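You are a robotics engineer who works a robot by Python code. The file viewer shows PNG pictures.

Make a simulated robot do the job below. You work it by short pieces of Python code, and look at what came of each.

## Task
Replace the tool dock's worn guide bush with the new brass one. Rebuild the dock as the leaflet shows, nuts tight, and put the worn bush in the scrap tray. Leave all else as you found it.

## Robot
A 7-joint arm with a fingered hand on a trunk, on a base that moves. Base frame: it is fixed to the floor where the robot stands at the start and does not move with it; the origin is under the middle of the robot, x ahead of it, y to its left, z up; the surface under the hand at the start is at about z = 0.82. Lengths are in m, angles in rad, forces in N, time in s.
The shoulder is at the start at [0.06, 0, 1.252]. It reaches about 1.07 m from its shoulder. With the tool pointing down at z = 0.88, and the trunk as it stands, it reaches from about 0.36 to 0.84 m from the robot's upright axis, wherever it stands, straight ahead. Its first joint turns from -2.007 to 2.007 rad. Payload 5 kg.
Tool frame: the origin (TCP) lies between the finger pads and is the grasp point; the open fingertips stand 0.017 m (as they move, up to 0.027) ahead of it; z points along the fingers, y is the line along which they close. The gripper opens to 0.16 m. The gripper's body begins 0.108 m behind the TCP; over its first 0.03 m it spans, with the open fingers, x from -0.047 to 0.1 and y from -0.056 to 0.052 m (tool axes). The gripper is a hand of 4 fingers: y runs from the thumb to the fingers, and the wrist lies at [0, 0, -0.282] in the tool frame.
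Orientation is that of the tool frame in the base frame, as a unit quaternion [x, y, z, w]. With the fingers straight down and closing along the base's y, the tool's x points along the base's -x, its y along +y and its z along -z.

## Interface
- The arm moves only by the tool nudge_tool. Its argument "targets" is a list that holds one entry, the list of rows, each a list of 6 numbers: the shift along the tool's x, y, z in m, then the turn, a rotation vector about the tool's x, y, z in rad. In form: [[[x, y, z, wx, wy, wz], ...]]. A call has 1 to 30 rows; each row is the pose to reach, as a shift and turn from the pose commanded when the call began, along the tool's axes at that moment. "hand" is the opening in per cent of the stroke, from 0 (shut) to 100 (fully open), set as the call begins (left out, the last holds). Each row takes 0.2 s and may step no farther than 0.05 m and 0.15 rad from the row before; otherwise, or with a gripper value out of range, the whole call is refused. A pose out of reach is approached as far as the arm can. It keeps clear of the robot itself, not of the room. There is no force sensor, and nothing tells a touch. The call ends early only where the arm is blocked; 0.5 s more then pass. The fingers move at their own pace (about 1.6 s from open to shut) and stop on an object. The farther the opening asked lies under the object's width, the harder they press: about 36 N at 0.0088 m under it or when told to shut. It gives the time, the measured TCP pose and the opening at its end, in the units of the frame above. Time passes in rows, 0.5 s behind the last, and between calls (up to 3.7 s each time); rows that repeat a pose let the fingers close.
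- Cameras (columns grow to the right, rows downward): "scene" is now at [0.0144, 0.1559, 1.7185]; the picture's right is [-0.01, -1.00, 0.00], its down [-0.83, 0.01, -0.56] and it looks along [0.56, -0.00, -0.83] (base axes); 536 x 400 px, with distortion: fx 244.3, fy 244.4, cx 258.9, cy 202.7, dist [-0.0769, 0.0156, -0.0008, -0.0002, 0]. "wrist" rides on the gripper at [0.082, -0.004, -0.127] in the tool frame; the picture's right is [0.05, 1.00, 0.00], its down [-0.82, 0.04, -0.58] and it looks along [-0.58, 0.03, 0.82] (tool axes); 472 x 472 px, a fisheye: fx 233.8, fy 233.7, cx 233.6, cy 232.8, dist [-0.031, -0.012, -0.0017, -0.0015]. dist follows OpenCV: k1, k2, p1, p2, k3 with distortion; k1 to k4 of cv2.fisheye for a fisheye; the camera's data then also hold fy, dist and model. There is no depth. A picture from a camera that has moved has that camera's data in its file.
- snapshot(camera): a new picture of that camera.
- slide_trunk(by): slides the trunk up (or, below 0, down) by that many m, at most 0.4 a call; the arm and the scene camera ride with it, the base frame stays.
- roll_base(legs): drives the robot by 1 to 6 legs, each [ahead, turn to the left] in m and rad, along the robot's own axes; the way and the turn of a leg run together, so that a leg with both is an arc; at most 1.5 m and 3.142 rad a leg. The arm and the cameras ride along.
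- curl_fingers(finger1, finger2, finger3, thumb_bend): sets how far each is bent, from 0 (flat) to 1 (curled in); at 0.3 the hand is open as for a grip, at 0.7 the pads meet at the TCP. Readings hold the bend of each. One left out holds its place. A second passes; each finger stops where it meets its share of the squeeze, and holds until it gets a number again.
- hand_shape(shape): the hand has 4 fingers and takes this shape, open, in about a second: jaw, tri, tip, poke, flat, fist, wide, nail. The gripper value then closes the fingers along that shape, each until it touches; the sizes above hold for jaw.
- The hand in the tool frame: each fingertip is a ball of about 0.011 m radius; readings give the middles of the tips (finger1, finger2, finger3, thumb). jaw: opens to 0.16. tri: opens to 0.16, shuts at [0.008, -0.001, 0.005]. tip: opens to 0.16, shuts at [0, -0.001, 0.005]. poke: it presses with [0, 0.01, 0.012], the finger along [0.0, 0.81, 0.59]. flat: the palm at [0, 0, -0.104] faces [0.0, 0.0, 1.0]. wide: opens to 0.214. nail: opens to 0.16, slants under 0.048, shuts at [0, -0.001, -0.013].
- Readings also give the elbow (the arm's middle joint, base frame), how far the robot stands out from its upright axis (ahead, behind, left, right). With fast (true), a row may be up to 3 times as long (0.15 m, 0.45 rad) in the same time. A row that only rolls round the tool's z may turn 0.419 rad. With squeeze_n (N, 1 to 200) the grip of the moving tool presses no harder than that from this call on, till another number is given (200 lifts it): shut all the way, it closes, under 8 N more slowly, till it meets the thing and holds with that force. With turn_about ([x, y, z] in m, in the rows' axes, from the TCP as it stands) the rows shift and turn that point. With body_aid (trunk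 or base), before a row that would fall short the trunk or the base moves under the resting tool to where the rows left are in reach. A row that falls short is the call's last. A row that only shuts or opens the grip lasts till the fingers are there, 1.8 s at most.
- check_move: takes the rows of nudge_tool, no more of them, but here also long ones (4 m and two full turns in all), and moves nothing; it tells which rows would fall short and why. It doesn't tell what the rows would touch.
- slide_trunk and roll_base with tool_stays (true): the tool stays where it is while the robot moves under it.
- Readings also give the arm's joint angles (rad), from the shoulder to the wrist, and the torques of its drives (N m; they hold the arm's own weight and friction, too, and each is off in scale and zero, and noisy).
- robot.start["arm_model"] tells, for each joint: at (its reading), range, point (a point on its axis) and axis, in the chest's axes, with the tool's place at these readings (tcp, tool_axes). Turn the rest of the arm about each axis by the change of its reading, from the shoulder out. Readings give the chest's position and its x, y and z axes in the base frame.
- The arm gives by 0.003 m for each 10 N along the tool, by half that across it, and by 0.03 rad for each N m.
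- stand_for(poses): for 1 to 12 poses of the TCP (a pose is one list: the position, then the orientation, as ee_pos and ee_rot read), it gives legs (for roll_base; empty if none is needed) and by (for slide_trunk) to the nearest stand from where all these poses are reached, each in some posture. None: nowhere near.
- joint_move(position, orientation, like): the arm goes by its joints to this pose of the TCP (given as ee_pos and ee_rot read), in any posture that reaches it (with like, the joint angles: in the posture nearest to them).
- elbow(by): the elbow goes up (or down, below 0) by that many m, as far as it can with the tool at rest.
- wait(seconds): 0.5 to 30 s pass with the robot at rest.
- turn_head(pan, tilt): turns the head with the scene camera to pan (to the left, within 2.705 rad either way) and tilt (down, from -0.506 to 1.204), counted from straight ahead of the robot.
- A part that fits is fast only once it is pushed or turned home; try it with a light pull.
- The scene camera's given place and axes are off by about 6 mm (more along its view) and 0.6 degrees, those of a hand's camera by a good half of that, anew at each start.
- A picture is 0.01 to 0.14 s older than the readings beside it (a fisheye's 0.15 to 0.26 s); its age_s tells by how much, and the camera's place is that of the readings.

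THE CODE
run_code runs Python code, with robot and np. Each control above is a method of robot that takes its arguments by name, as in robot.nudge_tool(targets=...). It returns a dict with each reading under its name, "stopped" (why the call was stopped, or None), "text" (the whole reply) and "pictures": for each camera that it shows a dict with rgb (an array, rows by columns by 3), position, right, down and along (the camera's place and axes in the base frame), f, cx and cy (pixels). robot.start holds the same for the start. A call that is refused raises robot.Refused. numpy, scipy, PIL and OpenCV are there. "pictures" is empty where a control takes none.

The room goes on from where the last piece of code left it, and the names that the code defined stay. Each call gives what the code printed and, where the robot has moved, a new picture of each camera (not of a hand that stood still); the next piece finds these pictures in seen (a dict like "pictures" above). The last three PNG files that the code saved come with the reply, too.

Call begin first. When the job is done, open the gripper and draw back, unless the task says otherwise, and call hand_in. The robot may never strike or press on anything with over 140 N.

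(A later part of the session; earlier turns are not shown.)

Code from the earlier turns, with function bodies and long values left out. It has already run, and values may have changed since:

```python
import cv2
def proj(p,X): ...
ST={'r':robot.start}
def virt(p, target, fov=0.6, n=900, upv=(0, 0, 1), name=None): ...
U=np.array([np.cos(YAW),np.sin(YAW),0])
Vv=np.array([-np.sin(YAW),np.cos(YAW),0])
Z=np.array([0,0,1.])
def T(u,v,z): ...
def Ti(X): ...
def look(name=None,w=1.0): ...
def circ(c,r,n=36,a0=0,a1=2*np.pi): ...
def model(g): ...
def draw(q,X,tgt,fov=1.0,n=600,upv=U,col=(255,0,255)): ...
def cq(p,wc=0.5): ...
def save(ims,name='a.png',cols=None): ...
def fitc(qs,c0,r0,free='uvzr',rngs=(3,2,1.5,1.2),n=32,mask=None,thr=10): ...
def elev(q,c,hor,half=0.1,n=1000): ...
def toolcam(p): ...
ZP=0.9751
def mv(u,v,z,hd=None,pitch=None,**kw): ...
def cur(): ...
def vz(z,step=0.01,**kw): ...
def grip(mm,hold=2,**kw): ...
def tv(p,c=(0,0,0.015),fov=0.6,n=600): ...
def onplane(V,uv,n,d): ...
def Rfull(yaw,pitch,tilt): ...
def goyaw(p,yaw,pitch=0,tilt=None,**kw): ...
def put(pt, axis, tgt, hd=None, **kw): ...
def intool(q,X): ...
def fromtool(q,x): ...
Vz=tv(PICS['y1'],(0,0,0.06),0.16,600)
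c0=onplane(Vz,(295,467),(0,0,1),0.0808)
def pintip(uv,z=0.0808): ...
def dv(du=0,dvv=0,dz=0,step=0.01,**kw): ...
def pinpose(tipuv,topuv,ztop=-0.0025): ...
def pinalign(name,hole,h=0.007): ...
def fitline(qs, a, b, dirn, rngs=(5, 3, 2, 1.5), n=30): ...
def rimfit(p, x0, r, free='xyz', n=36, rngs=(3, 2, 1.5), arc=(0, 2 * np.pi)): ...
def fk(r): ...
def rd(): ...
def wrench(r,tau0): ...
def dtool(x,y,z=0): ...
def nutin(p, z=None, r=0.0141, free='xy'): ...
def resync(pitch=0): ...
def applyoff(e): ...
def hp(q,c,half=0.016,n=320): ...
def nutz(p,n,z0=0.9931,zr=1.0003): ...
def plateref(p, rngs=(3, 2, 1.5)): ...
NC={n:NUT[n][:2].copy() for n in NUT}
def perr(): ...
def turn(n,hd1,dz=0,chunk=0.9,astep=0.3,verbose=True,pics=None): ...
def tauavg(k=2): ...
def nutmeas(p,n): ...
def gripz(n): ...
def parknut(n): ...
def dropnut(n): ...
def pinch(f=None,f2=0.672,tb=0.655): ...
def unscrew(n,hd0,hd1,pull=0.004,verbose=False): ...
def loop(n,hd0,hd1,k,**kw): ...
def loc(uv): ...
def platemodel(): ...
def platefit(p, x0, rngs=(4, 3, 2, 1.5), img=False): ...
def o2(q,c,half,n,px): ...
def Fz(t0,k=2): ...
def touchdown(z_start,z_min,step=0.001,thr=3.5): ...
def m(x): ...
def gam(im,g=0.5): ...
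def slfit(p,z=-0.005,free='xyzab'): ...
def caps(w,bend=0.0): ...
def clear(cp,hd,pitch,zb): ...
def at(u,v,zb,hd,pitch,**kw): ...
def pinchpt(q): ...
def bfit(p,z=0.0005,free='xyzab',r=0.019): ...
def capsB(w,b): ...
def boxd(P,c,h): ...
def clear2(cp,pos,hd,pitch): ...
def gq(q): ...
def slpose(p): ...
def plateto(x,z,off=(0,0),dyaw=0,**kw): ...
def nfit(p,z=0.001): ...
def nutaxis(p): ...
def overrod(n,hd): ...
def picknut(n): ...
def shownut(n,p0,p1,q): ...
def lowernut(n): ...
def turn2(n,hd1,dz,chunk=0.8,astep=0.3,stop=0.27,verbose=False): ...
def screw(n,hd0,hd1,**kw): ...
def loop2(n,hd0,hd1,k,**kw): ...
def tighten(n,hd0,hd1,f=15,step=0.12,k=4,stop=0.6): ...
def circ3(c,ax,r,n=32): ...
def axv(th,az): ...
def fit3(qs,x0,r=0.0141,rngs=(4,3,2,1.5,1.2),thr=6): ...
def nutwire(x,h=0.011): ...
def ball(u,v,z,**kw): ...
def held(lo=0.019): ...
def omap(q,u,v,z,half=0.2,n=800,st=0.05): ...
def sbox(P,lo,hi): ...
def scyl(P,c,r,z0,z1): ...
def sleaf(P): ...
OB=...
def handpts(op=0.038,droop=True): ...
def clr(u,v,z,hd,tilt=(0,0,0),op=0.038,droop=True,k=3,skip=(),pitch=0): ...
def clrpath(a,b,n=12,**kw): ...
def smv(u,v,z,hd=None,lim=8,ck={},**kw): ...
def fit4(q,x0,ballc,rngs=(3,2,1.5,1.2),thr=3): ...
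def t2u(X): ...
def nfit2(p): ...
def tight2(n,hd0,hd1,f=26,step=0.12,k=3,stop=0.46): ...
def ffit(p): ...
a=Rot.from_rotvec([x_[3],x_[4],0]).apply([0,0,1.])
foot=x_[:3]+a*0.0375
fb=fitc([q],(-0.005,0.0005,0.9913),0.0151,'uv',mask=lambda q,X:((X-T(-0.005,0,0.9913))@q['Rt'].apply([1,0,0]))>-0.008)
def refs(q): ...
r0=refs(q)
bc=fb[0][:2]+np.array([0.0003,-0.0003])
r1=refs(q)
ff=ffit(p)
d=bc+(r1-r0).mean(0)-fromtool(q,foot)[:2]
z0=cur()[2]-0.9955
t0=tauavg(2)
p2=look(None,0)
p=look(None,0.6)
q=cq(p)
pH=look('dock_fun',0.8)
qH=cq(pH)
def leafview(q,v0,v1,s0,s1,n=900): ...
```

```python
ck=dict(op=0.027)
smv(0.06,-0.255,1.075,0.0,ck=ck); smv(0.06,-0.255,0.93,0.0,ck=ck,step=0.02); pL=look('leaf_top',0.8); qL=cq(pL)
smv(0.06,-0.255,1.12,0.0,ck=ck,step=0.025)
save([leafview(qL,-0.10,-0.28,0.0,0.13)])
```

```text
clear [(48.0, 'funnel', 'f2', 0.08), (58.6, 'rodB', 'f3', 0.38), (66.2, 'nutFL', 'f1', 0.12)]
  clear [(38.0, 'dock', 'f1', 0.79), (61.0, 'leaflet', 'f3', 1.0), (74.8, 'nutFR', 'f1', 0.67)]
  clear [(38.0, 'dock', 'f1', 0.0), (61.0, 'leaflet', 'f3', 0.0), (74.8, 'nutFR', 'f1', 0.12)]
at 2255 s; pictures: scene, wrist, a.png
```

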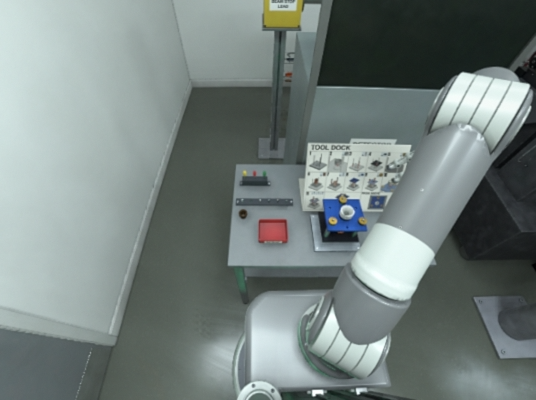

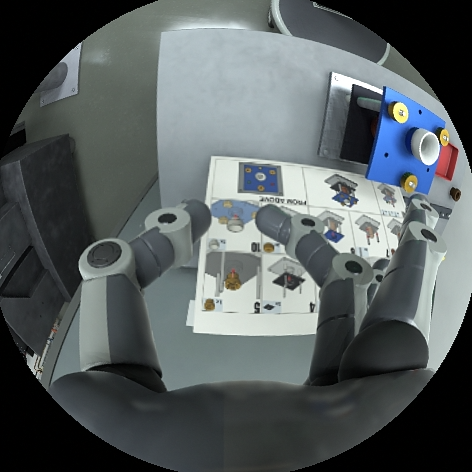

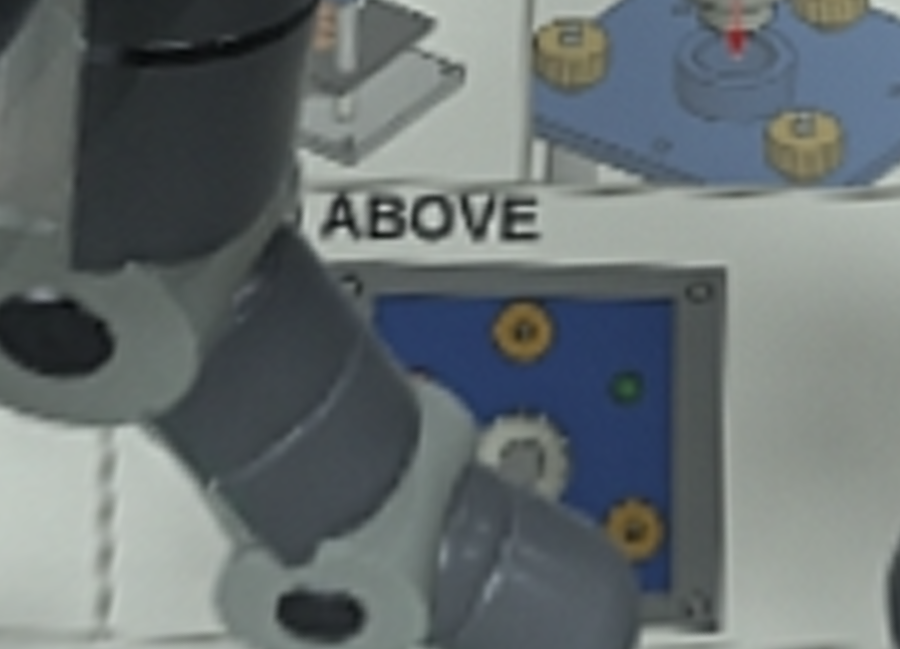

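```python
ck=dict(op=0.027)
smv(0.05,0.25,1.12,0.0,ck=ck); smv(0.2773,0.2885,1.10,-1.57,ck=ck,astep=0.14); smv(0.2773,0.2885,0.935,ck=ck,step=0.025); p=look('pinG0',0.8); q=cq(p)
f=fitc([q],(0.2773,0.2885,0.9075),0.0064,'uv',rngs=(3,2,1.5),thr=6); print(f)
save([draw(q,circ(T(*f[0][:3]),0.0064,16)[0],T(0.2773,0.2885,0.89),0.5,700,upv=Z)]); rd()
```

```text
clear [(93.3, 'funnel', 'f1', 0.33), (101.5, 'rodB', 'f2', 0.46), (113.0, 'boss', 'f1', 0.33)]
  clear [(128.3, 'leaflet', 'f3', 1.0), (175.1, 'pinG', 'f2', 1.0), (179.3, 'pinR', 'f2', 1.0)]
  clear [(14.7, 'pinG', 'f2', 1.0), (36.1, 'pinR', 'f2', 1.0), (56.5, 'pinblock', 'f2', 1.0)]
(array([0.2768, 0.2897, 0.9075, 0.0064]), 0.19, 28)
  t 2264.9 w 0.0266 bend [0.01, 0.63, 0.03, 0.63] tips [[0.0296, 0.1251, -0.015], [-0.0008, 0.0241, 0.0074], [-0.0298, 0.122, -0.0124], [0.0003, -0.0267, 0.0046]] tau [-0.37, -31.65, -5.29, -10.86, 0.05, 0.15, 0.11]
at 2265 s; pictures: scene, wrist, a.png
```

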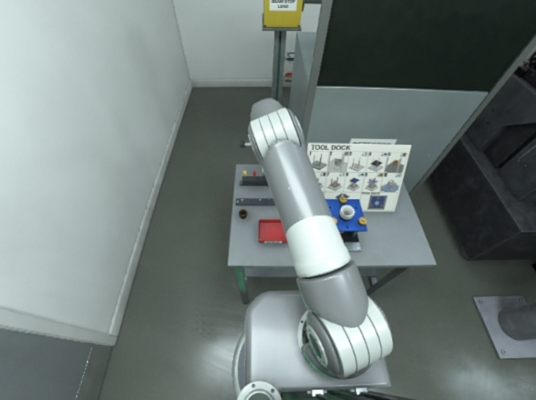

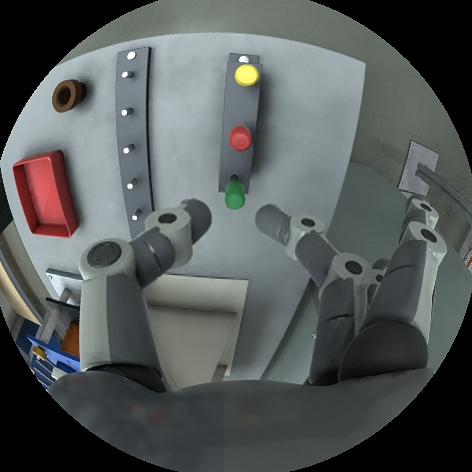

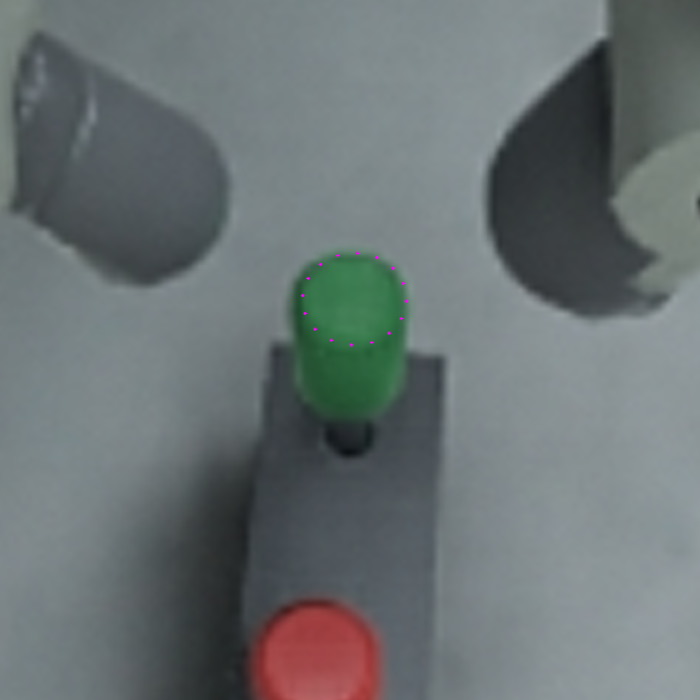

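```python
V=virt(q,T(0.2773,0.2885,0.89),0.5,700,upv=Z); c_=Ti(onplane(V,(350,301),Z,0.9075)); print(c_)
d=c_[:2]-fromtool(q,(0,-0.001,0.0275))[:2]; print(d); dv(*d); vz(0.905,0.006); p0=look(None,0.7); q0=cq(p0)
print(rimfit(p0,(0,-0.001,-0.0025),0.007,'xy',rngs=(2.5,2,1.5)), fitc([q0],c_,0.007,'uv',rngs=(2.5,2,1.5),thr=6), fromtool(q0,(0,-0.001,-0.0025)))
def tdraw(p,X,c=(0,0,0.01),fov=0.4,n=600): return draw(toolcam(p),X,c,fov,n,upv=(0,0,-1))
def tcirc(c,r,n=16): t=np.linspace(0,2*np.pi,n,endpoint=False); return np.array(c)+r*np.c_[np.cos(t),np.sin(t),0*t]
save([tdraw(p0,np.vstack([tcirc((0,-0.001,-0.002),0.007),tcirc((0,-0.001,0.0195),0.007),[[0,-0.001,-0.0025]]]))])
```

```text
[0.2772 0.2902 0.9075]
[0.0016 0.0016]
(array([-0.0004, -0.0005, -0.0025,  0.    ,  0.    ,  0.007 ]), 0.24, 27) (array([0.2778, 0.2904, 0.9075, 0.007 ]), 0.16, 23) [0.2773 0.2903 0.9069]
at 2267 s; pictures: scene, wrist, a.png
```

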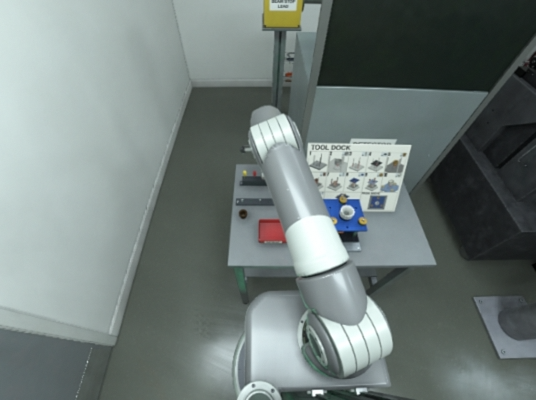

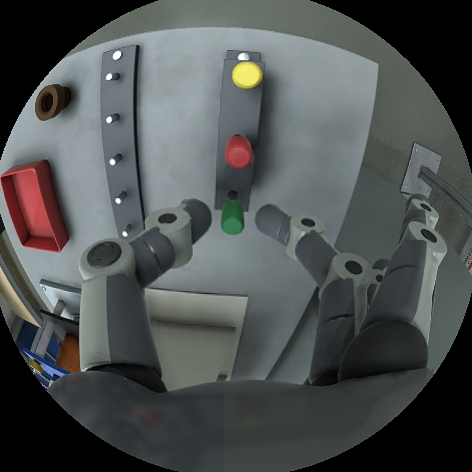

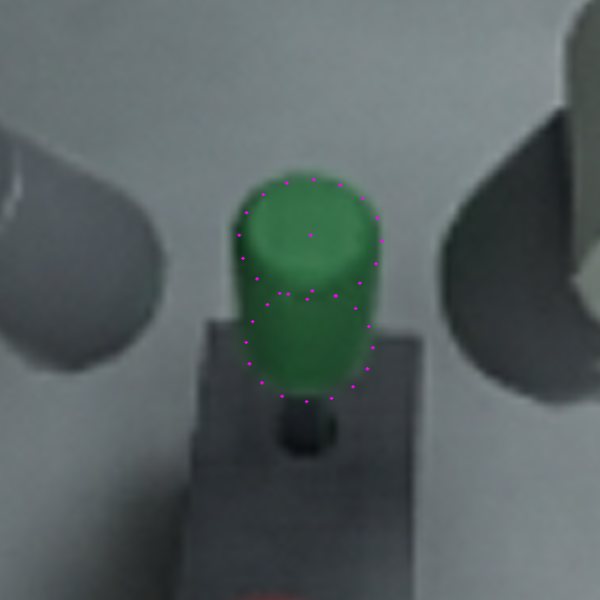

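```python
dv(0.0003,-0.0003); grip(0,3,squeeze_n=8); rd(); p1=look(None,0.5); t0=tauavg(2)
dv(dz=0.008,step=0.003); print(Fz(t0)); dv(dz=0.018,step=0.005); print(Fz(t0)); p2=look(None,2.0); rd()
save([tv(k,(0,0,0.035),0.55,600)['rgb'] for k in (p1,p2)])
```

```text
t 2269.8 w 0.0108 bend [0.22, 0.68, 0.19, 0.67] tips [[0.0297, 0.0999, 0.0017], [0.0003, 0.0138, 0.0058], [-0.0298, 0.1045, 0.0006], [0.0008, -0.0184, 0.0038]] tau [0.36, -32.31, -4.38, -10.23, -0.07, 0.16, -0.03]
[-0.7  0.5  0.4]
[-0.2  0.9  0.6]
  t 2277.5 w 0.0108 bend [0.27, 0.68, 0.26, 0.67] tips [[0.0305, 0.0953, 0.0053], [0.0003, 0.0138, 0.0058], [-0.0296, 0.0963, 0.0041], [0.0008, -0.0184, 0.0038]] tau [-0.98, -32.07, -4.05, -11.18, -0.02, 0.12, 0.05]
at 2277 s; pictures: scene, wrist, a.png
```

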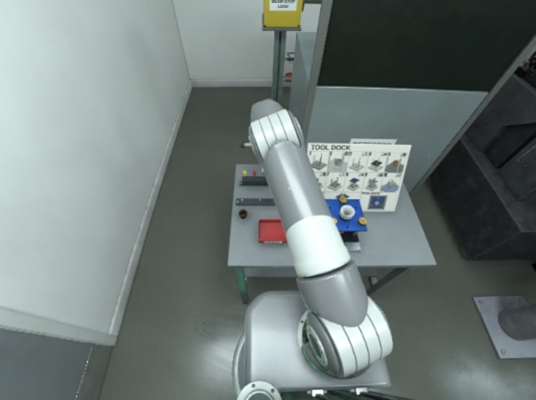

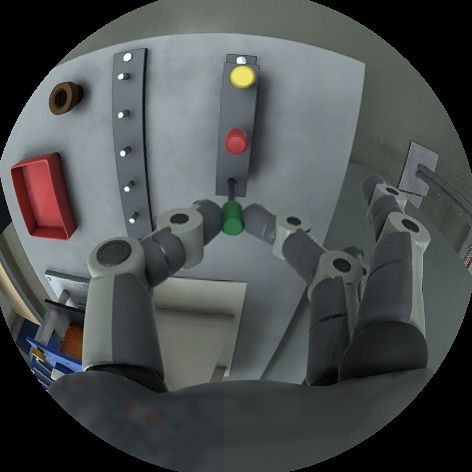

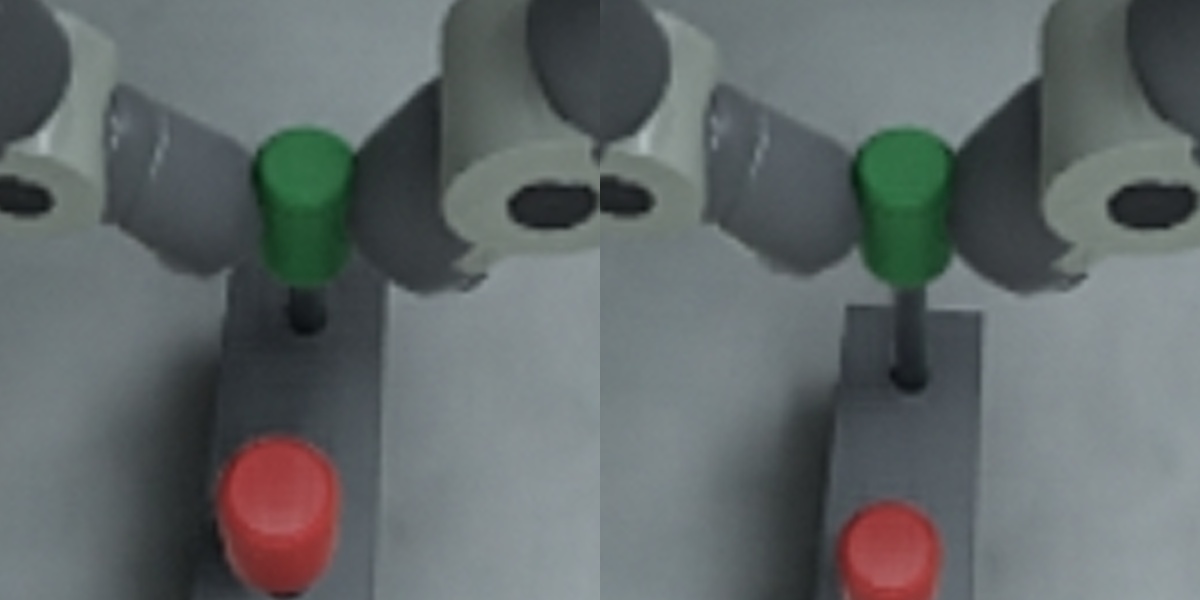

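```python
PH2={'yel':np.array([-0.0528,0.001,ZP]),'red':np.array([0.032,0.0495,ZP]),'grn':np.array([0.0303,-0.0505,ZP])}
del OB['pinG']; dv(dz=0.02,step=0.005); vz(1.0,0.012); held(0.006)
for k,h in PH2.items():
    print(k,[(float(round(hd,1)),clr(h[0],h[1],0.995,hd,op=0.027,skip=('dock',),k=1)[0][:2]) for hd in np.arange(0.4,-5.4,-0.2)])
```

```text
gap 0.0098
yel [(0.4, (0.5, 'nutFR')), (0.2, (0.4, 'nutFR')), (0.0, (0.1, 'nutFL')), (-0.2, (-3.1, 'nutFL')), (-0.4, (-3.8, 'nutFL')), (-0.6, (-1.5, 'nutFL')), (-0.8, (-4.2, 'funnel')), (-1.0, (-12.5, 'funnel')), (-1.2, (-20.2, 'funnel')), (-1.4, (-23.3, 'funnel')), (-1.6, (-23.3, 'funnel')), (-1.8, (-22.7, 'funnel')), (-2.0, (-18.4, 'funnel')), (-2.2, (-10.5, 'funnel')), (-2.4, (-2.4, 'funnel')), (-2.6, (-0.9, 'nutFR')), (-2.8, (-3.0, 'nutFR')), (-3.0, (-2.1, 'nutFR')), (-3.2, (1.1, 'nutFR')), (-3.4, (-0.5, 'nutFL')), (-3.6, (-0.3, 'nutFL')), (-3.8, (0.4, 'funnel')), (-4.0, (-7.3, 'funnel')), (-4.2, (-15.2, 'funnel')), (-4.4, (-18.8, 'funnel')), (-4.6, (-21.7, 'funnel')), (-4.8, (-21.7, 'funnel')), (-5.0, (-19.7, 'funnel')), (-5.2, (-15.5, 'funnel')), (-5.4, (-8.8, 'funnel'))]
red [(0.4, (0.2, 'rodB')), (0.2, (2.2, 'rodB')), (0.0, (-0.9, 'funnel')), (-0.2, (-8.2, 'funnel')), (-0.4, (-14.1, 'funnel')), (-0.6, (-15.5, 'funnel')), (-0.8, (-15.5, 'funnel')), (-1.0, (-11.4, 'funnel')), (-1.2, (-4.5, 'funnel')), (-1.4, (3.1, 'funnel')), (-1.6, (6.4, 'nutFL')), (-1.8, (7.2, 'nutFL')), (-2.0, (10.3, 'nutFL')), (-2.2, (4.1, 'rodB')), (-2.4, (-0.6, 'rodB')), (-2.6, (-2.9, 'rodB')), (-2.8, (-2.4, 'rodB')), (-3.0, (0.5, 'rodB')), (-3.2, (-4.3, 'funnel')), (-3.4, (-12.8, 'funnel')), (-3.6, (-17.5, 'funnel')), (-3.8, (-17.5, 'funnel')), (-4.0, (-17.5, 'funnel')), (-4.2, (-12.0, 'funnel')), (-4.4, (-3.5, 'funnel')), (-4.6, (3.3, 'nutFL')),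 (-4.8, (2.2, 'nutFL')), (-5.0, (3.8, 'nutFL')), (-5.2, (7.6, 'nutFL')), (-5.4, (5.0, 'rodB'))]
grn [(0.4, (-17.5, 'funnel')), (0.2, (-11.5, 'funnel')), (0.0, (-3.1, 'funnel')), (-0.2, (-0.5, 'rodB')), (-0.4, (-3.4, 'rodB')), (-0.6, (-3.7, 'rodB')), (-0.8, (-1.2, 'rodB')), (-1.0, (3.7, 'rodB')), (-1.2, (9.6, 'nutFR')), (-1.4, (6.9, 'nutFR')), (-1.6, (6.7, 'nutFR')), (-1.8, (3.3, 'funnel')), (-2.0, (-4.3, 'funnel')), (-2.2, (-10.9, 'funnel')), (-2.4, (-15.4, 'funnel')), (-2.6, (-15.5, 'funnel')), (-2.8, (-13.0, 'funnel')), (-3.0, (-7.0, 'funnel')), (-3.2, (0.4, 'funnel')), (-3.4, (1.1, 'rodB')), (-3.6, (-0.7, 'rodB')), (-3.8, (-0.2, 'rodB')), (-4.0, (2.6, 'rodB')), (-4.2, (7.3, 'rodB')), (-4.4, (4.5, 'nutFR')), (-4.6, (2.4, 'nutFR')), (-4.8, (2.9, 'nutFR')), (-5.0, (0.3, 'funnel')), (-5.2, (-8.4, 'funnel')), (-5.4, (-16.1, 'funnel'))]
at 2280 s; pictures: scene, wrist
```

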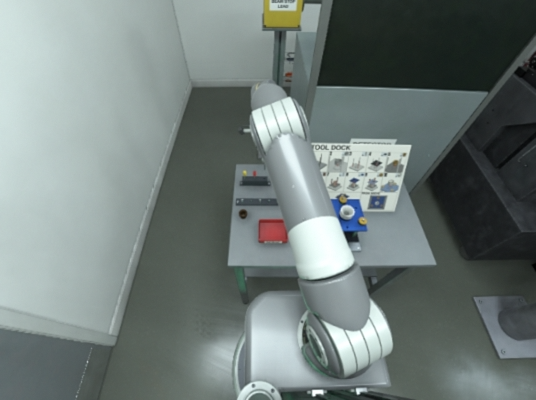

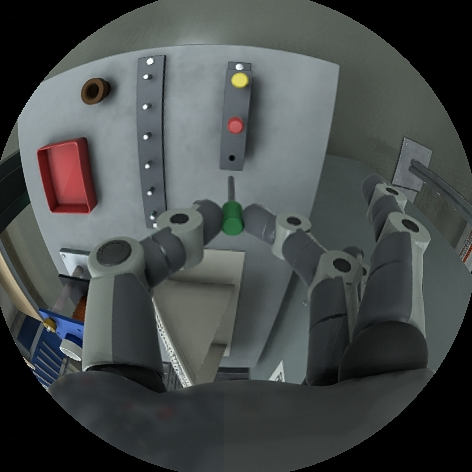

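```python
ck=dict(op=0.012)
smv(0.2,0.27,1.06,-1.25,ck=ck,step=0.014); smv(0.09,0.20,1.115,ck=ck,step=0.014); held(0.006); smv(0.09,-0.05,1.115,ck=ck,step=0.014); smv(*PH2['grn'][:2],1.072,ck=ck,step=0.01); held(0.006)
p=look('pinG1',1.0); q=cq(p); print(fitc([q],PH2['grn'],0.0035,'uv'))
def pinviews(p):
    a=gam(tv(p,(0,0,0.06),0.16,600)['rgb']).copy(); b=gam(tv(p,(0,0,0.035),0.55,600)['rgb']).copy()
    for im in (a,b):
        for g in range(0,600,50): cv2.line(im,(g,0),(g,8),(255,255,0),1); cv2.line(im,(0,g),(8,g),(255,255,0),1)
    return [a,b]
save(pinviews(p))
```

```text
clear [(82.9, 'pinR', 'f2', 0.0), (107.5, 'pinY', 'f2', 0.0), (112.4, 'leaflet', 'body', 0.17)]
  clear [(87.3, 'leaflet', 'f3', 0.79), (136.0, 'pinR', 'f1', 0.0), (142.0, 'pinY', 'f1', 0.0)]
gap 0.0098
  clear [(46.9, 'leaflet', 'f3', 0.33), (99.6, 'rodB', 'th', 0.79), (102.4, 'funnel', 'th', 0.79)]
  clear [(46.9, 'leaflet', 'f3', 0.0), (56.0, 'funnel', 'th', 1.0), (65.7, 'rodB', 'f2', 1.0)]
gap 0.0098
(array([ 0.0301, -0.0499,  0.9751,  0.0035]), 0.17, 32)
at 2292 s; pictures: scene, wrist, a.png
```

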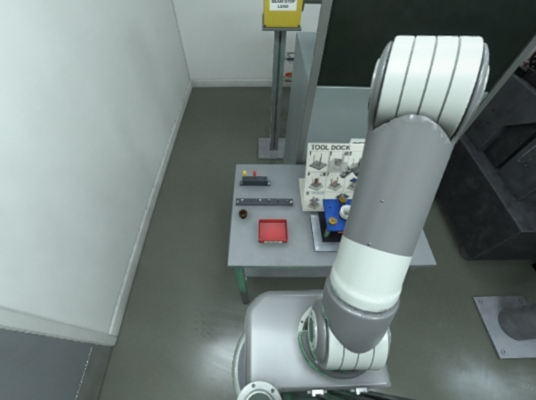

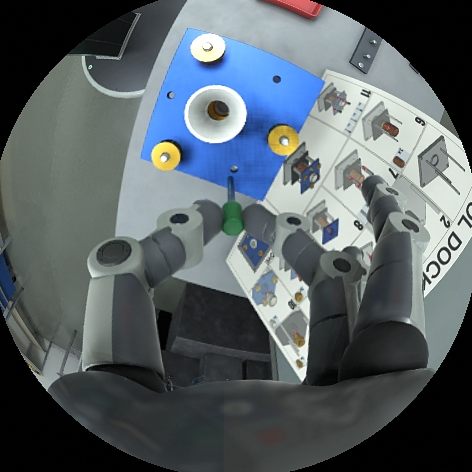

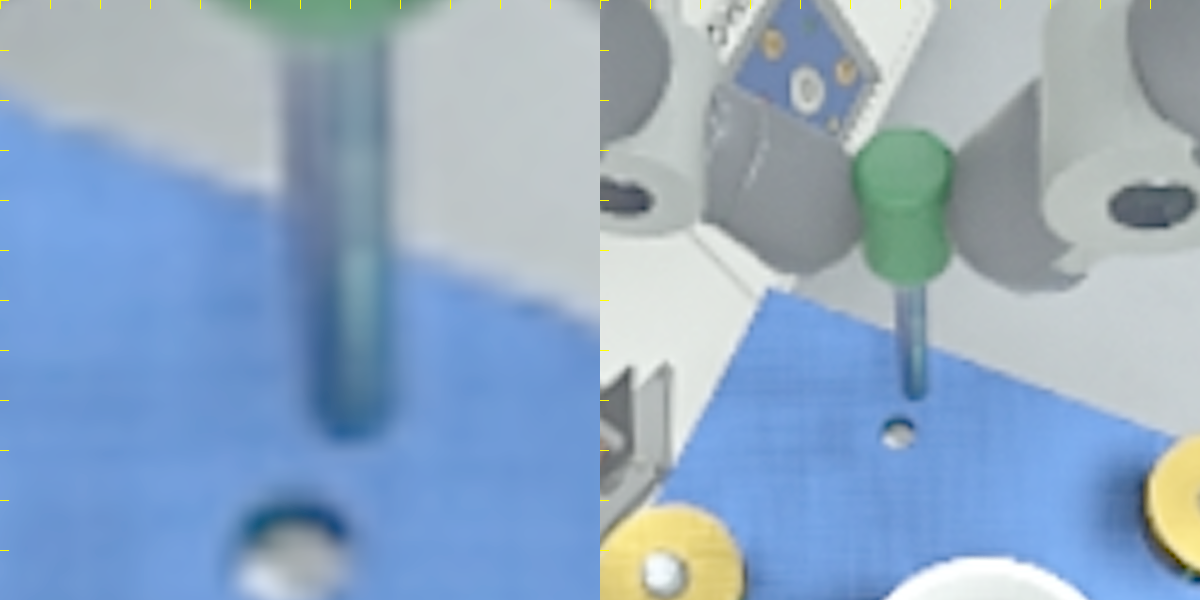

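```python
print(c0, pinpose((334,460),(297,170)))
tip,top=pinpose((351,442),(305,173)); axis=tip-top; print(tip,top,axis/np.linalg.norm(axis))
print('raw end',onplane(Vz,(351,442),(0,0,1),0.0805))
d=pinalign('pinG2',PH2['grn'],h=0.010)
```

```text
[0.0016 0.0002 0.0808] (array([-0.0007, -0.0023,  0.081 ]), array([-0.0008,  0.0004, -0.0025]))
[-0.0019 -0.0032  0.081 ] [-0.0004 -0.0007 -0.0025] [-0.0183 -0.0303  0.9994]
raw end [-0.     -0.003   0.0805]
(array([ 0.0297, -0.05  ,  0.9751,  0.0035]), 0.18, 31) [ 0.0303 -0.0505  0.9751] [ 0.0301 -0.0512  0.9849] [-0.0005  0.0012]
at 2293 s; pictures: scene, wrist, a.png
```

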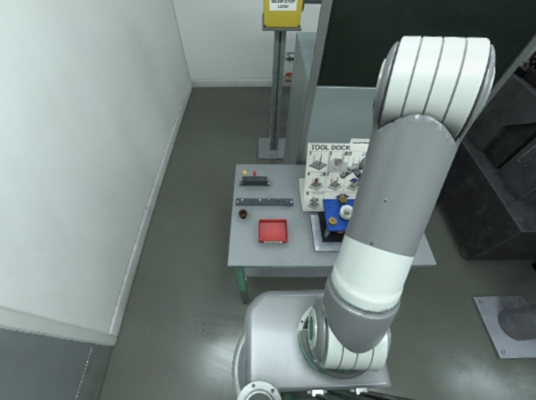

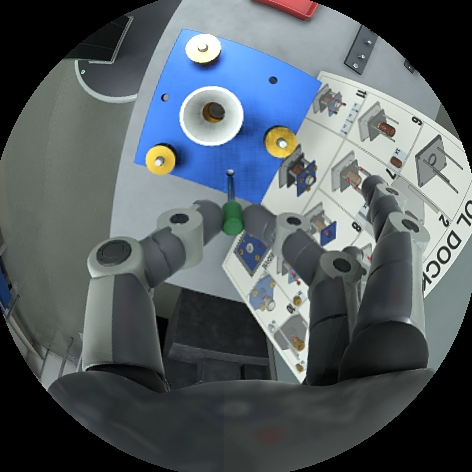

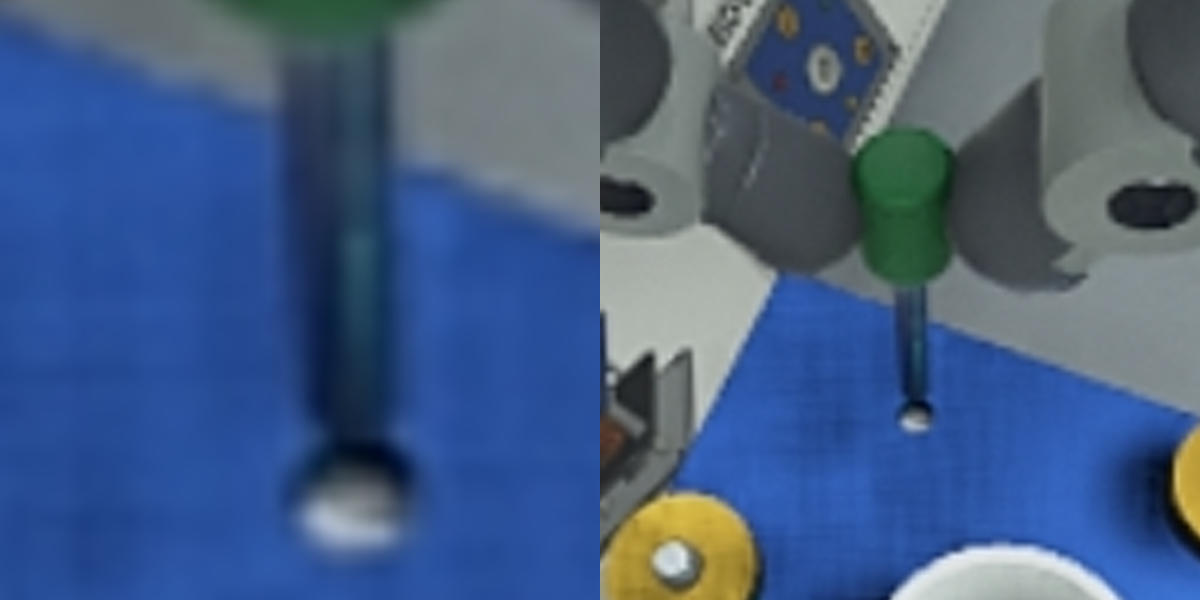

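```python
def pinfeed(d,h=0.010):
    dv(*d); t0=tauavg(2); z0=cur()[2]-h; ps=[]
    for s in (0.004,0.001,-0.002,-0.005,-0.008):
        vz(z0+s,0.002); F=Fz(t0); print(s,F,perr())
        if s in (0.001,-0.008): ps.append(look(None,0))
        if F[2]>3.5: ps.append(look(None,0)); break
    save([tv(k,(0,0,0.06),0.16,450)['rgb'] for k in ps]+[tv(ps[-1],(0,0,0.035),0.55,450)['rgb']]); return t0
t0=pinfeed(d)
```

```text
0.004 [ 0.2 -0.1  1.5] [-0.3 -0.6 -0.6]
0.001 [-0.6  0.3  0.5] [0.9 0.8 0.3]
-0.002 [ 0.2 -0.2  1.3] [ 0.8  0.3 -0.3]
-0.005 [-0.3 -0.3  0.7] [-0.9  2.   0.1]
-0.008 [ 0.1 -0.6  1.2] [-0.8 -0.  -0.1]
at 2304 s; pictures: scene, wrist, a.png
```

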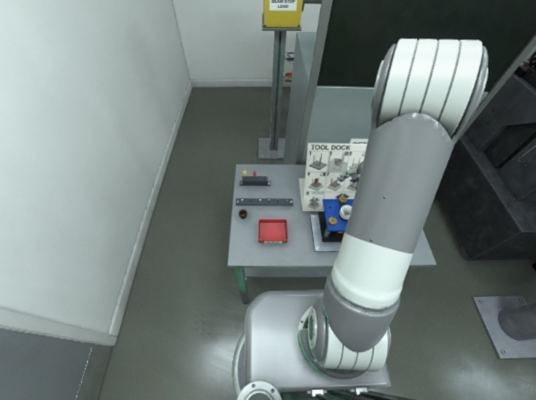

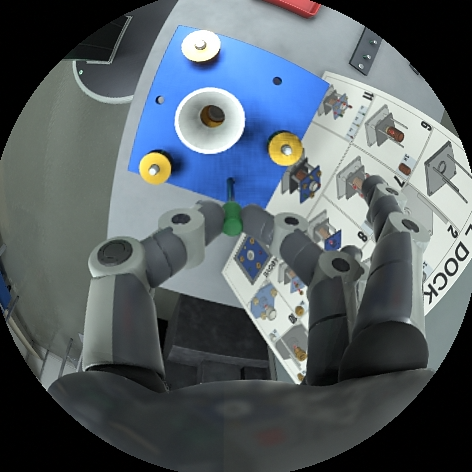

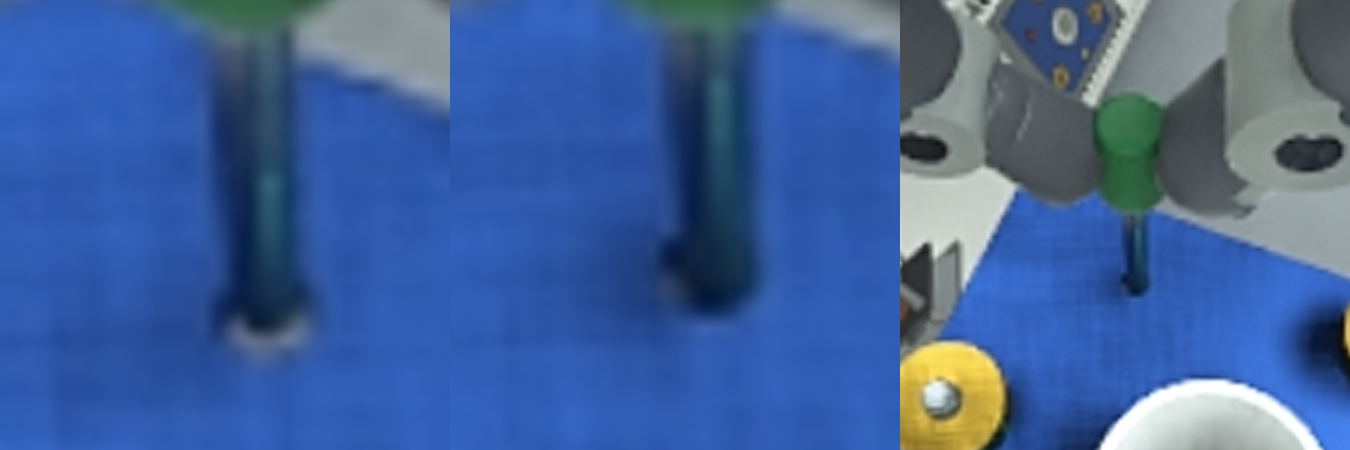

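```python
def pinseat(t0,op=26,zend=0.9945):
    for z in (1.035,1.02,1.005,0.999,0.997,0.9955,zend):
        vz(z,0.003); F=Fz(t0); print(z,F,perr(),ST['r']['width'])
        if F[2]>4 or np.hypot(F[0],F[1])>6: break
    p=look(None,0); return p,z
dd=ST['R'].apply([0,0.0005,0]); dv(dd@U,dd@Vv)
p,z=pinseat(t0); save([tv(p,(0,0,0.01),0.6,600)['rgb']]); rd()
```

```text
1.035 [ 0.8 -0.5  0.4] [-0.5  1.6  0.6] 0.0093
1.02 [ 0.6 -1.2 -0.3] [-1.  -1.1 -2.1] 0.0093
1.005 [ 0.8 -1.6 -0.8] [-0.1 -0.3 -0.3] 0.0093
0.999 [ 1.  -0.9 -0.2] [0.4 1.5 0.4] 0.0093
0.997 [ 0.9 -0.9  0.1] [-0.5  0.6 -0.1] 0.0093
0.9955 [ 1.2 -1.6 -0.3] [-0.2  0.9 -0.3] 0.0092
0.9945 [ 1.9 -1.6 -0.9] [0.4 0.3 0.3] 0.0092
  t 2317.1 w 0.0092 bend [0.27, 0.7, 0.27, 0.67] tips [[0.0305, 0.0953, 0.0053], [0.0001, 0.0109, 0.0052], [-0.0303, 0.0946, 0.0047], [-0.0002, -0.0155, 0.0035]] tau [-0.91, -21.24, -3.5, -8.14, 0.01, 0.24, -0.01]
at 2317 s; pictures: scene, wrist, a.png
```

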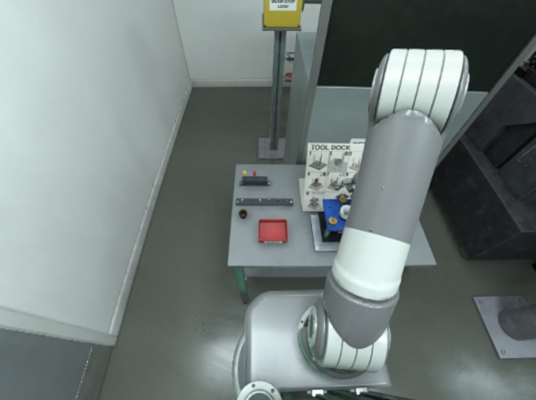

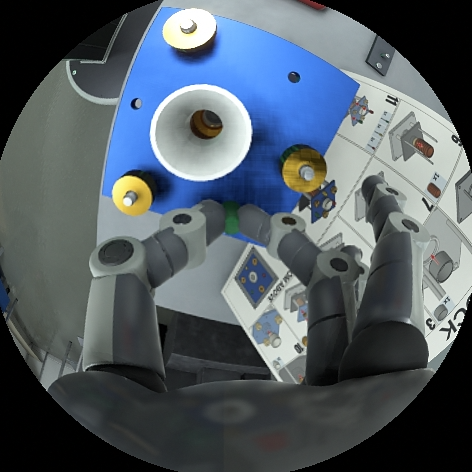

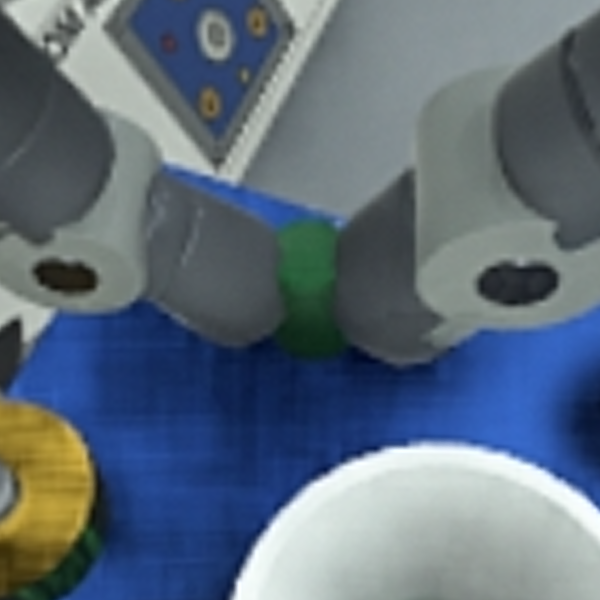

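```python
grip(25,4); p=look(None,0.5); rd(); vz(1.04,0.006,tilt=[0,0,0]); p2=look(None,0.6); q,q2=cq(p),cq(p2)
print(fitc([q],np.r_[PH2['grn'][:2],0.997],0.007,'uv',thr=6), fitc([q,q2],np.r_[PH2['grn'][:2],0.997],0.007,'uvz',thr=6))
OB['pinG']=lambda P:scyl(P,PH2['grn'],0.0075,0.97,0.9975)
save([draw(k,np.vstack([circ(T(*PH2['grn'][:2],0.9965),0.007,16)[0],circ(T(*PH2['grn']),0.007,16)[0]]),T(*PH2['grn'][:2],0.985),0.4,600,upv=Z) for k in (q,q2)])
```

```text
t 2319.9 w 0.0236 bend [0.03, 0.64, 0.02, 0.64] tips [[0.0303, 0.1221, -0.0135], [0.0003, 0.0231, 0.0067], [-0.0293, 0.1242, -0.0147], [-0.0003, -0.0253, 0.0035]] tau [-0.27, -20.84, -3.44, -7.57, 0.1, 0.15, 0.07]
(array([ 0.0298, -0.0509,  0.997 ,  0.007 ]), 0.58, 27) (array([ 0.0305, -0.0523,  0.9928,  0.007 ]), 0.45, 57)
at 2323 s; pictures: scene, wrist, a.png
```

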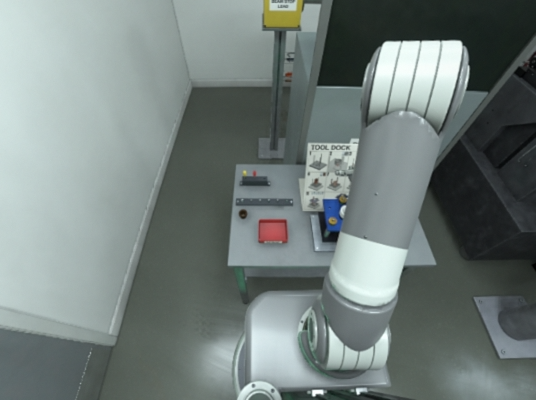

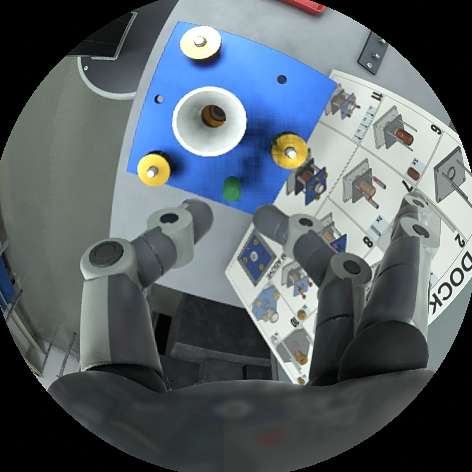

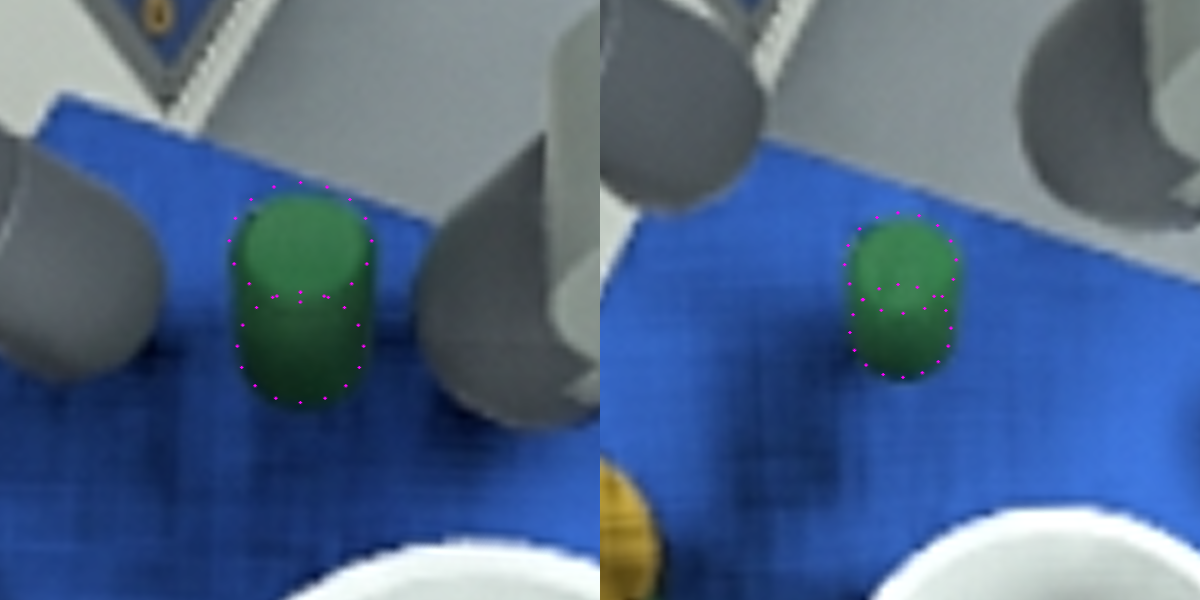

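```python
def pinapproach(h,name):
    ck=dict(op=0.027); grip(27,2)
    smv(*cur()[:2],1.11,ck=ck,step=0.02); smv(0.07,0.25,1.11,-1.57,ck=ck,astep=0.14); smv(h[0],h[1],1.05,-1.57,ck=ck); smv(h[0],h[1],0.935,ck=ck,step=0.025); p=look(name,0.8); q=cq(p)
    f=fitc([q],np.r_[h,0.9072],0.007,'uv',rngs=(3,2,1.5),thr=6); d=f[0][:2]-fromtool(q,(0,-0.001,0.0275))[:2]; print(f,d); assert np.abs(d).max()<0.004
    dv(*d); vz(0.905,0.006); p0=look(None,0.7); q0=cq(p0)
    print(rimfit(p0,(0,-0.001,-0.0025),0.007,'xy',rngs=(2.5,2,1.5)), fromtool(q0,(0,-0.001,-0.0025)))
    save([draw(q,circ(T(*f[0][:3]),0.007,16)[0],T(*h,0.89),0.5,600,upv=Z),tdraw(p0,np.vstack([tcirc((0,-0.001,-0.002),0.007),tcirc((0,-0.001,0.0195),0.007),[[0,-0.001,-0.0025]]]))]); return p0
p0=pinapproach((0.2785,0.334),'pinR0')
```

```text
clear [(28.9, 'pinG', 'f2', 0.0), (31.2, 'funnel', 'th', 0.0), (36.9, 'rodB', 'f2', 0.0)]
  clear [(73.1, 'leaflet', 'f3', 0.67), (84.0, 'funnel', 'th', 0.12), (91.5, 'rodB', 'f2', 0.12)]
  clear [(100.4, 'leaflet', 'f3', 0.17), (125.4, 'pinR', 'f2', 1.0), (130.9, 'pinY', 'f2', 1.0)]
  clear [(14.9, 'pinR', 'f2', 1.0), (35.8, 'pinY', 'f2', 1.0), (56.5, 'pinblock', 'f2', 1.0)]
(array([0.2788, 0.3347, 0.9072, 0.007 ]), 0.27, 29) [0.0015 0.0007]
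(array([ 0.0001, -0.0009, -0.0025,  0.    ,  0.    ,  0.007 ]), 0.16, 31) [0.2788 0.335  0.9071]
at 2334 s; pictures: scene, wrist, a.png
```

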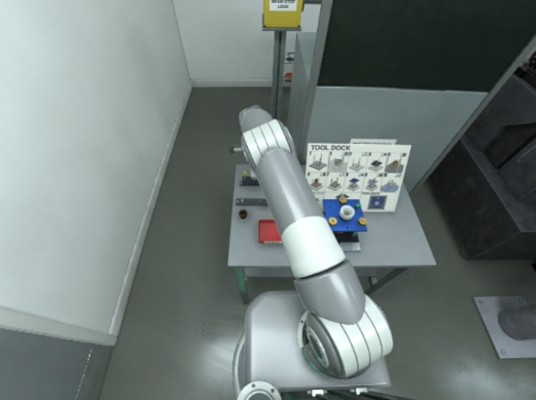

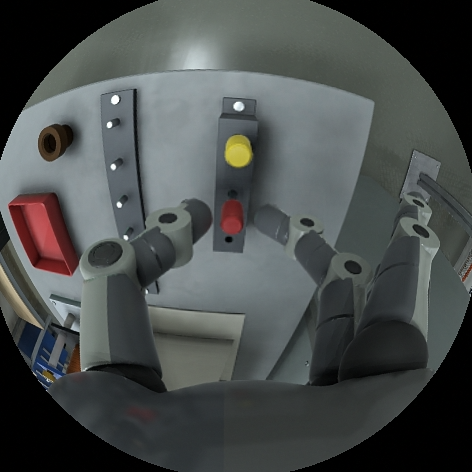

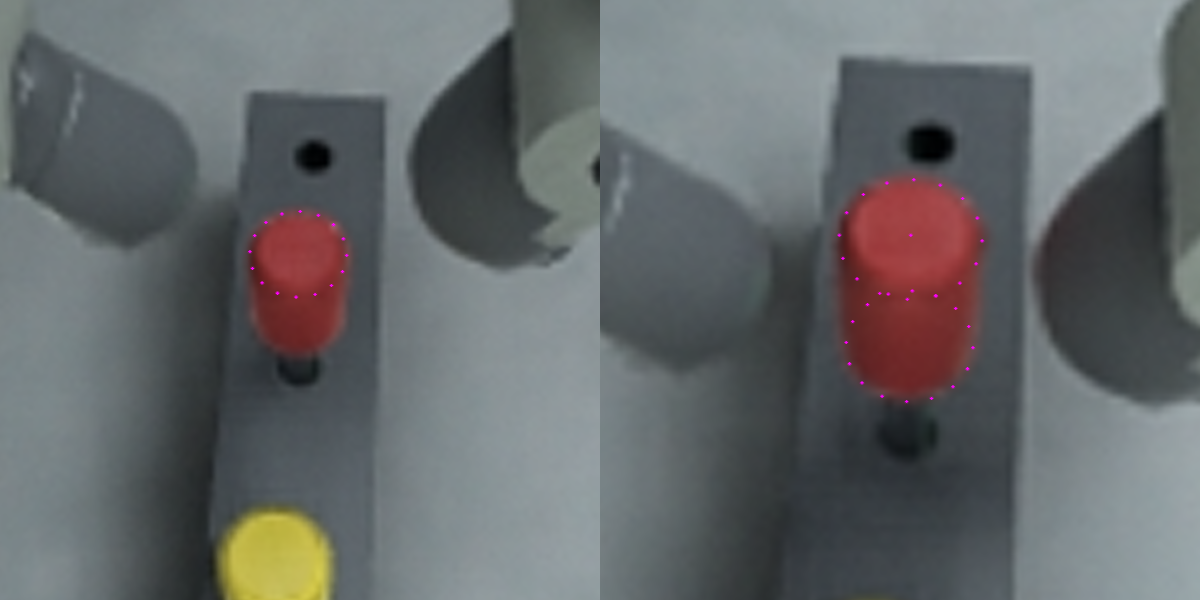

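```python
def pinlift():
    grip(0,3,squeeze_n=8); rd(); t0=tauavg(2)
    dv(dz=0.008,step=0.003); print(Fz(t0)); dv(dz=0.018,step=0.005); print(Fz(t0)); w1=held(0.006); look(None,1.5); w2=held(0.006); assert abs(w1-w2)<0.002
    dv(dz=0.02,step=0.005); vz(1.0,0.012); held(0.006)
pinlift(); del OB['pinR']; ck=dict(op=0.012)
smv(0.2,0.29,1.06,-1.7,ck=ck,step=0.014); smv(0.07,0.22,1.11,-2.0,ck=ck,step=0.014); held(0.006); smv(0.035,0.06,1.10,ck=ck,step=0.014); smv(*PH2['red'][:2],1.072,ck=ck,step=0.01); held(0.006)
p=look('pinR1',1.0); q=cq(p); print(fitc([q],PH2['red'],0.0035,'uv')); save(pinviews(p))
```

```text
t 2336.1 w 0.009 bend [0.17, 0.68, 0.17, 0.67] tips [[0.0293, 0.1072, -0.001], [0.0002, 0.0149, 0.0064], [-0.0297, 0.1068, -0.0022], [-0.0001, -0.0178, 0.0038]] tau [-0.17, -33.3, -4.41, -10.7, -0.01, 0.15, -0.01]
[0.2 0.3 0.1]
[-0.   0.1  0.4]
gap 0.0103
gap 0.0103
gap 0.0105
  clear [(83.0, 'pinY', 'f2', 0.0), (103.0, 'leaflet', 'f3', 1.0), (121.5, 'pinblock', 'f2', 0.0)]
  clear [(49.8, 'leaflet', 'f3', 0.58), (149.0, 'dock', 'f3', 1.0), (149.8, 'pinY', 'f1', 0.0)]
gap 0.0108
  clear [(72.3, 'leaflet', 'f1', 0.33), (85.8, 'funnel', 'th', 1.0), (93.7, 'rodB', 'f3', 1.0)]
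  clear [(56.1, 'funnel', 'th', 1.0), (66.0, 'rodB', 'f2', 1.0), (70.1, 'nutFL', 'th', 1.0)]
gap 0.0108
(array([0.0322, 0.05  , 0.9751, 0.0035]), 0.08, 32)
at 2355 s; pictures: scene, wrist, a.png
```

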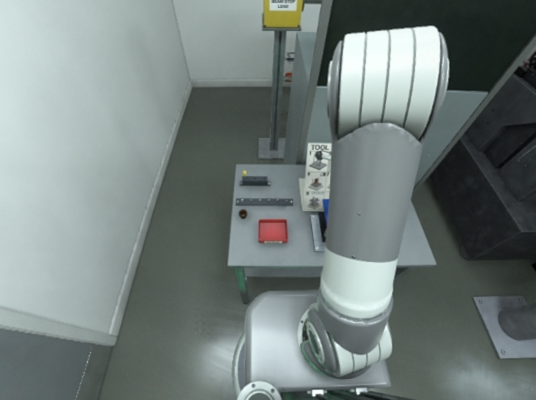

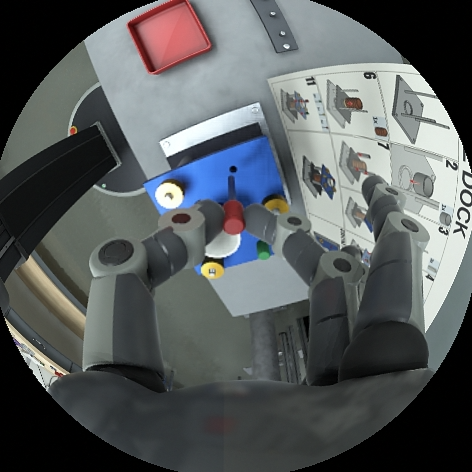

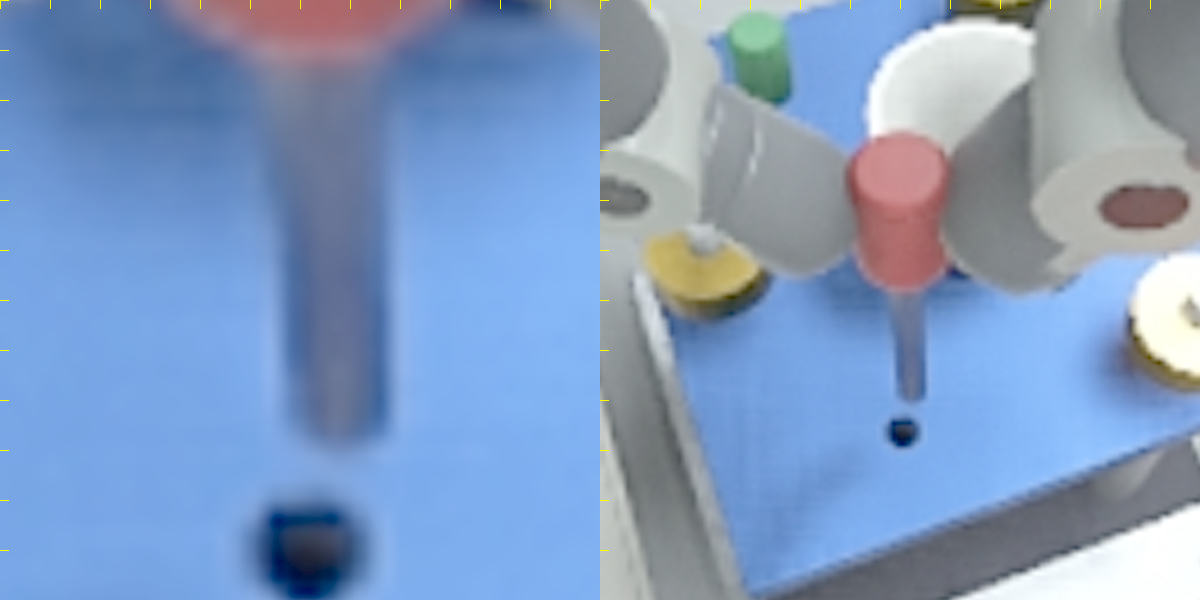

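```python
tip,top=pinpose((339,449),(299,177)); axis=tip-top; print(tip,top,axis/np.linalg.norm(axis))
d=pinalign('pinR2',PH2['red'],h=0.010)
```

```text
[-0.0014 -0.0025  0.081 ] [ 0.0003  0.0001 -0.0025] [-0.0208 -0.0315  0.9993]
(array([0.0322, 0.0499, 0.9751, 0.0035]), 0.11, 32) [0.032  0.0495 0.9751] [0.0317 0.0487 0.9849] [0.0004 0.0012]
at 2357 s; pictures: scene, wrist, a.png
```

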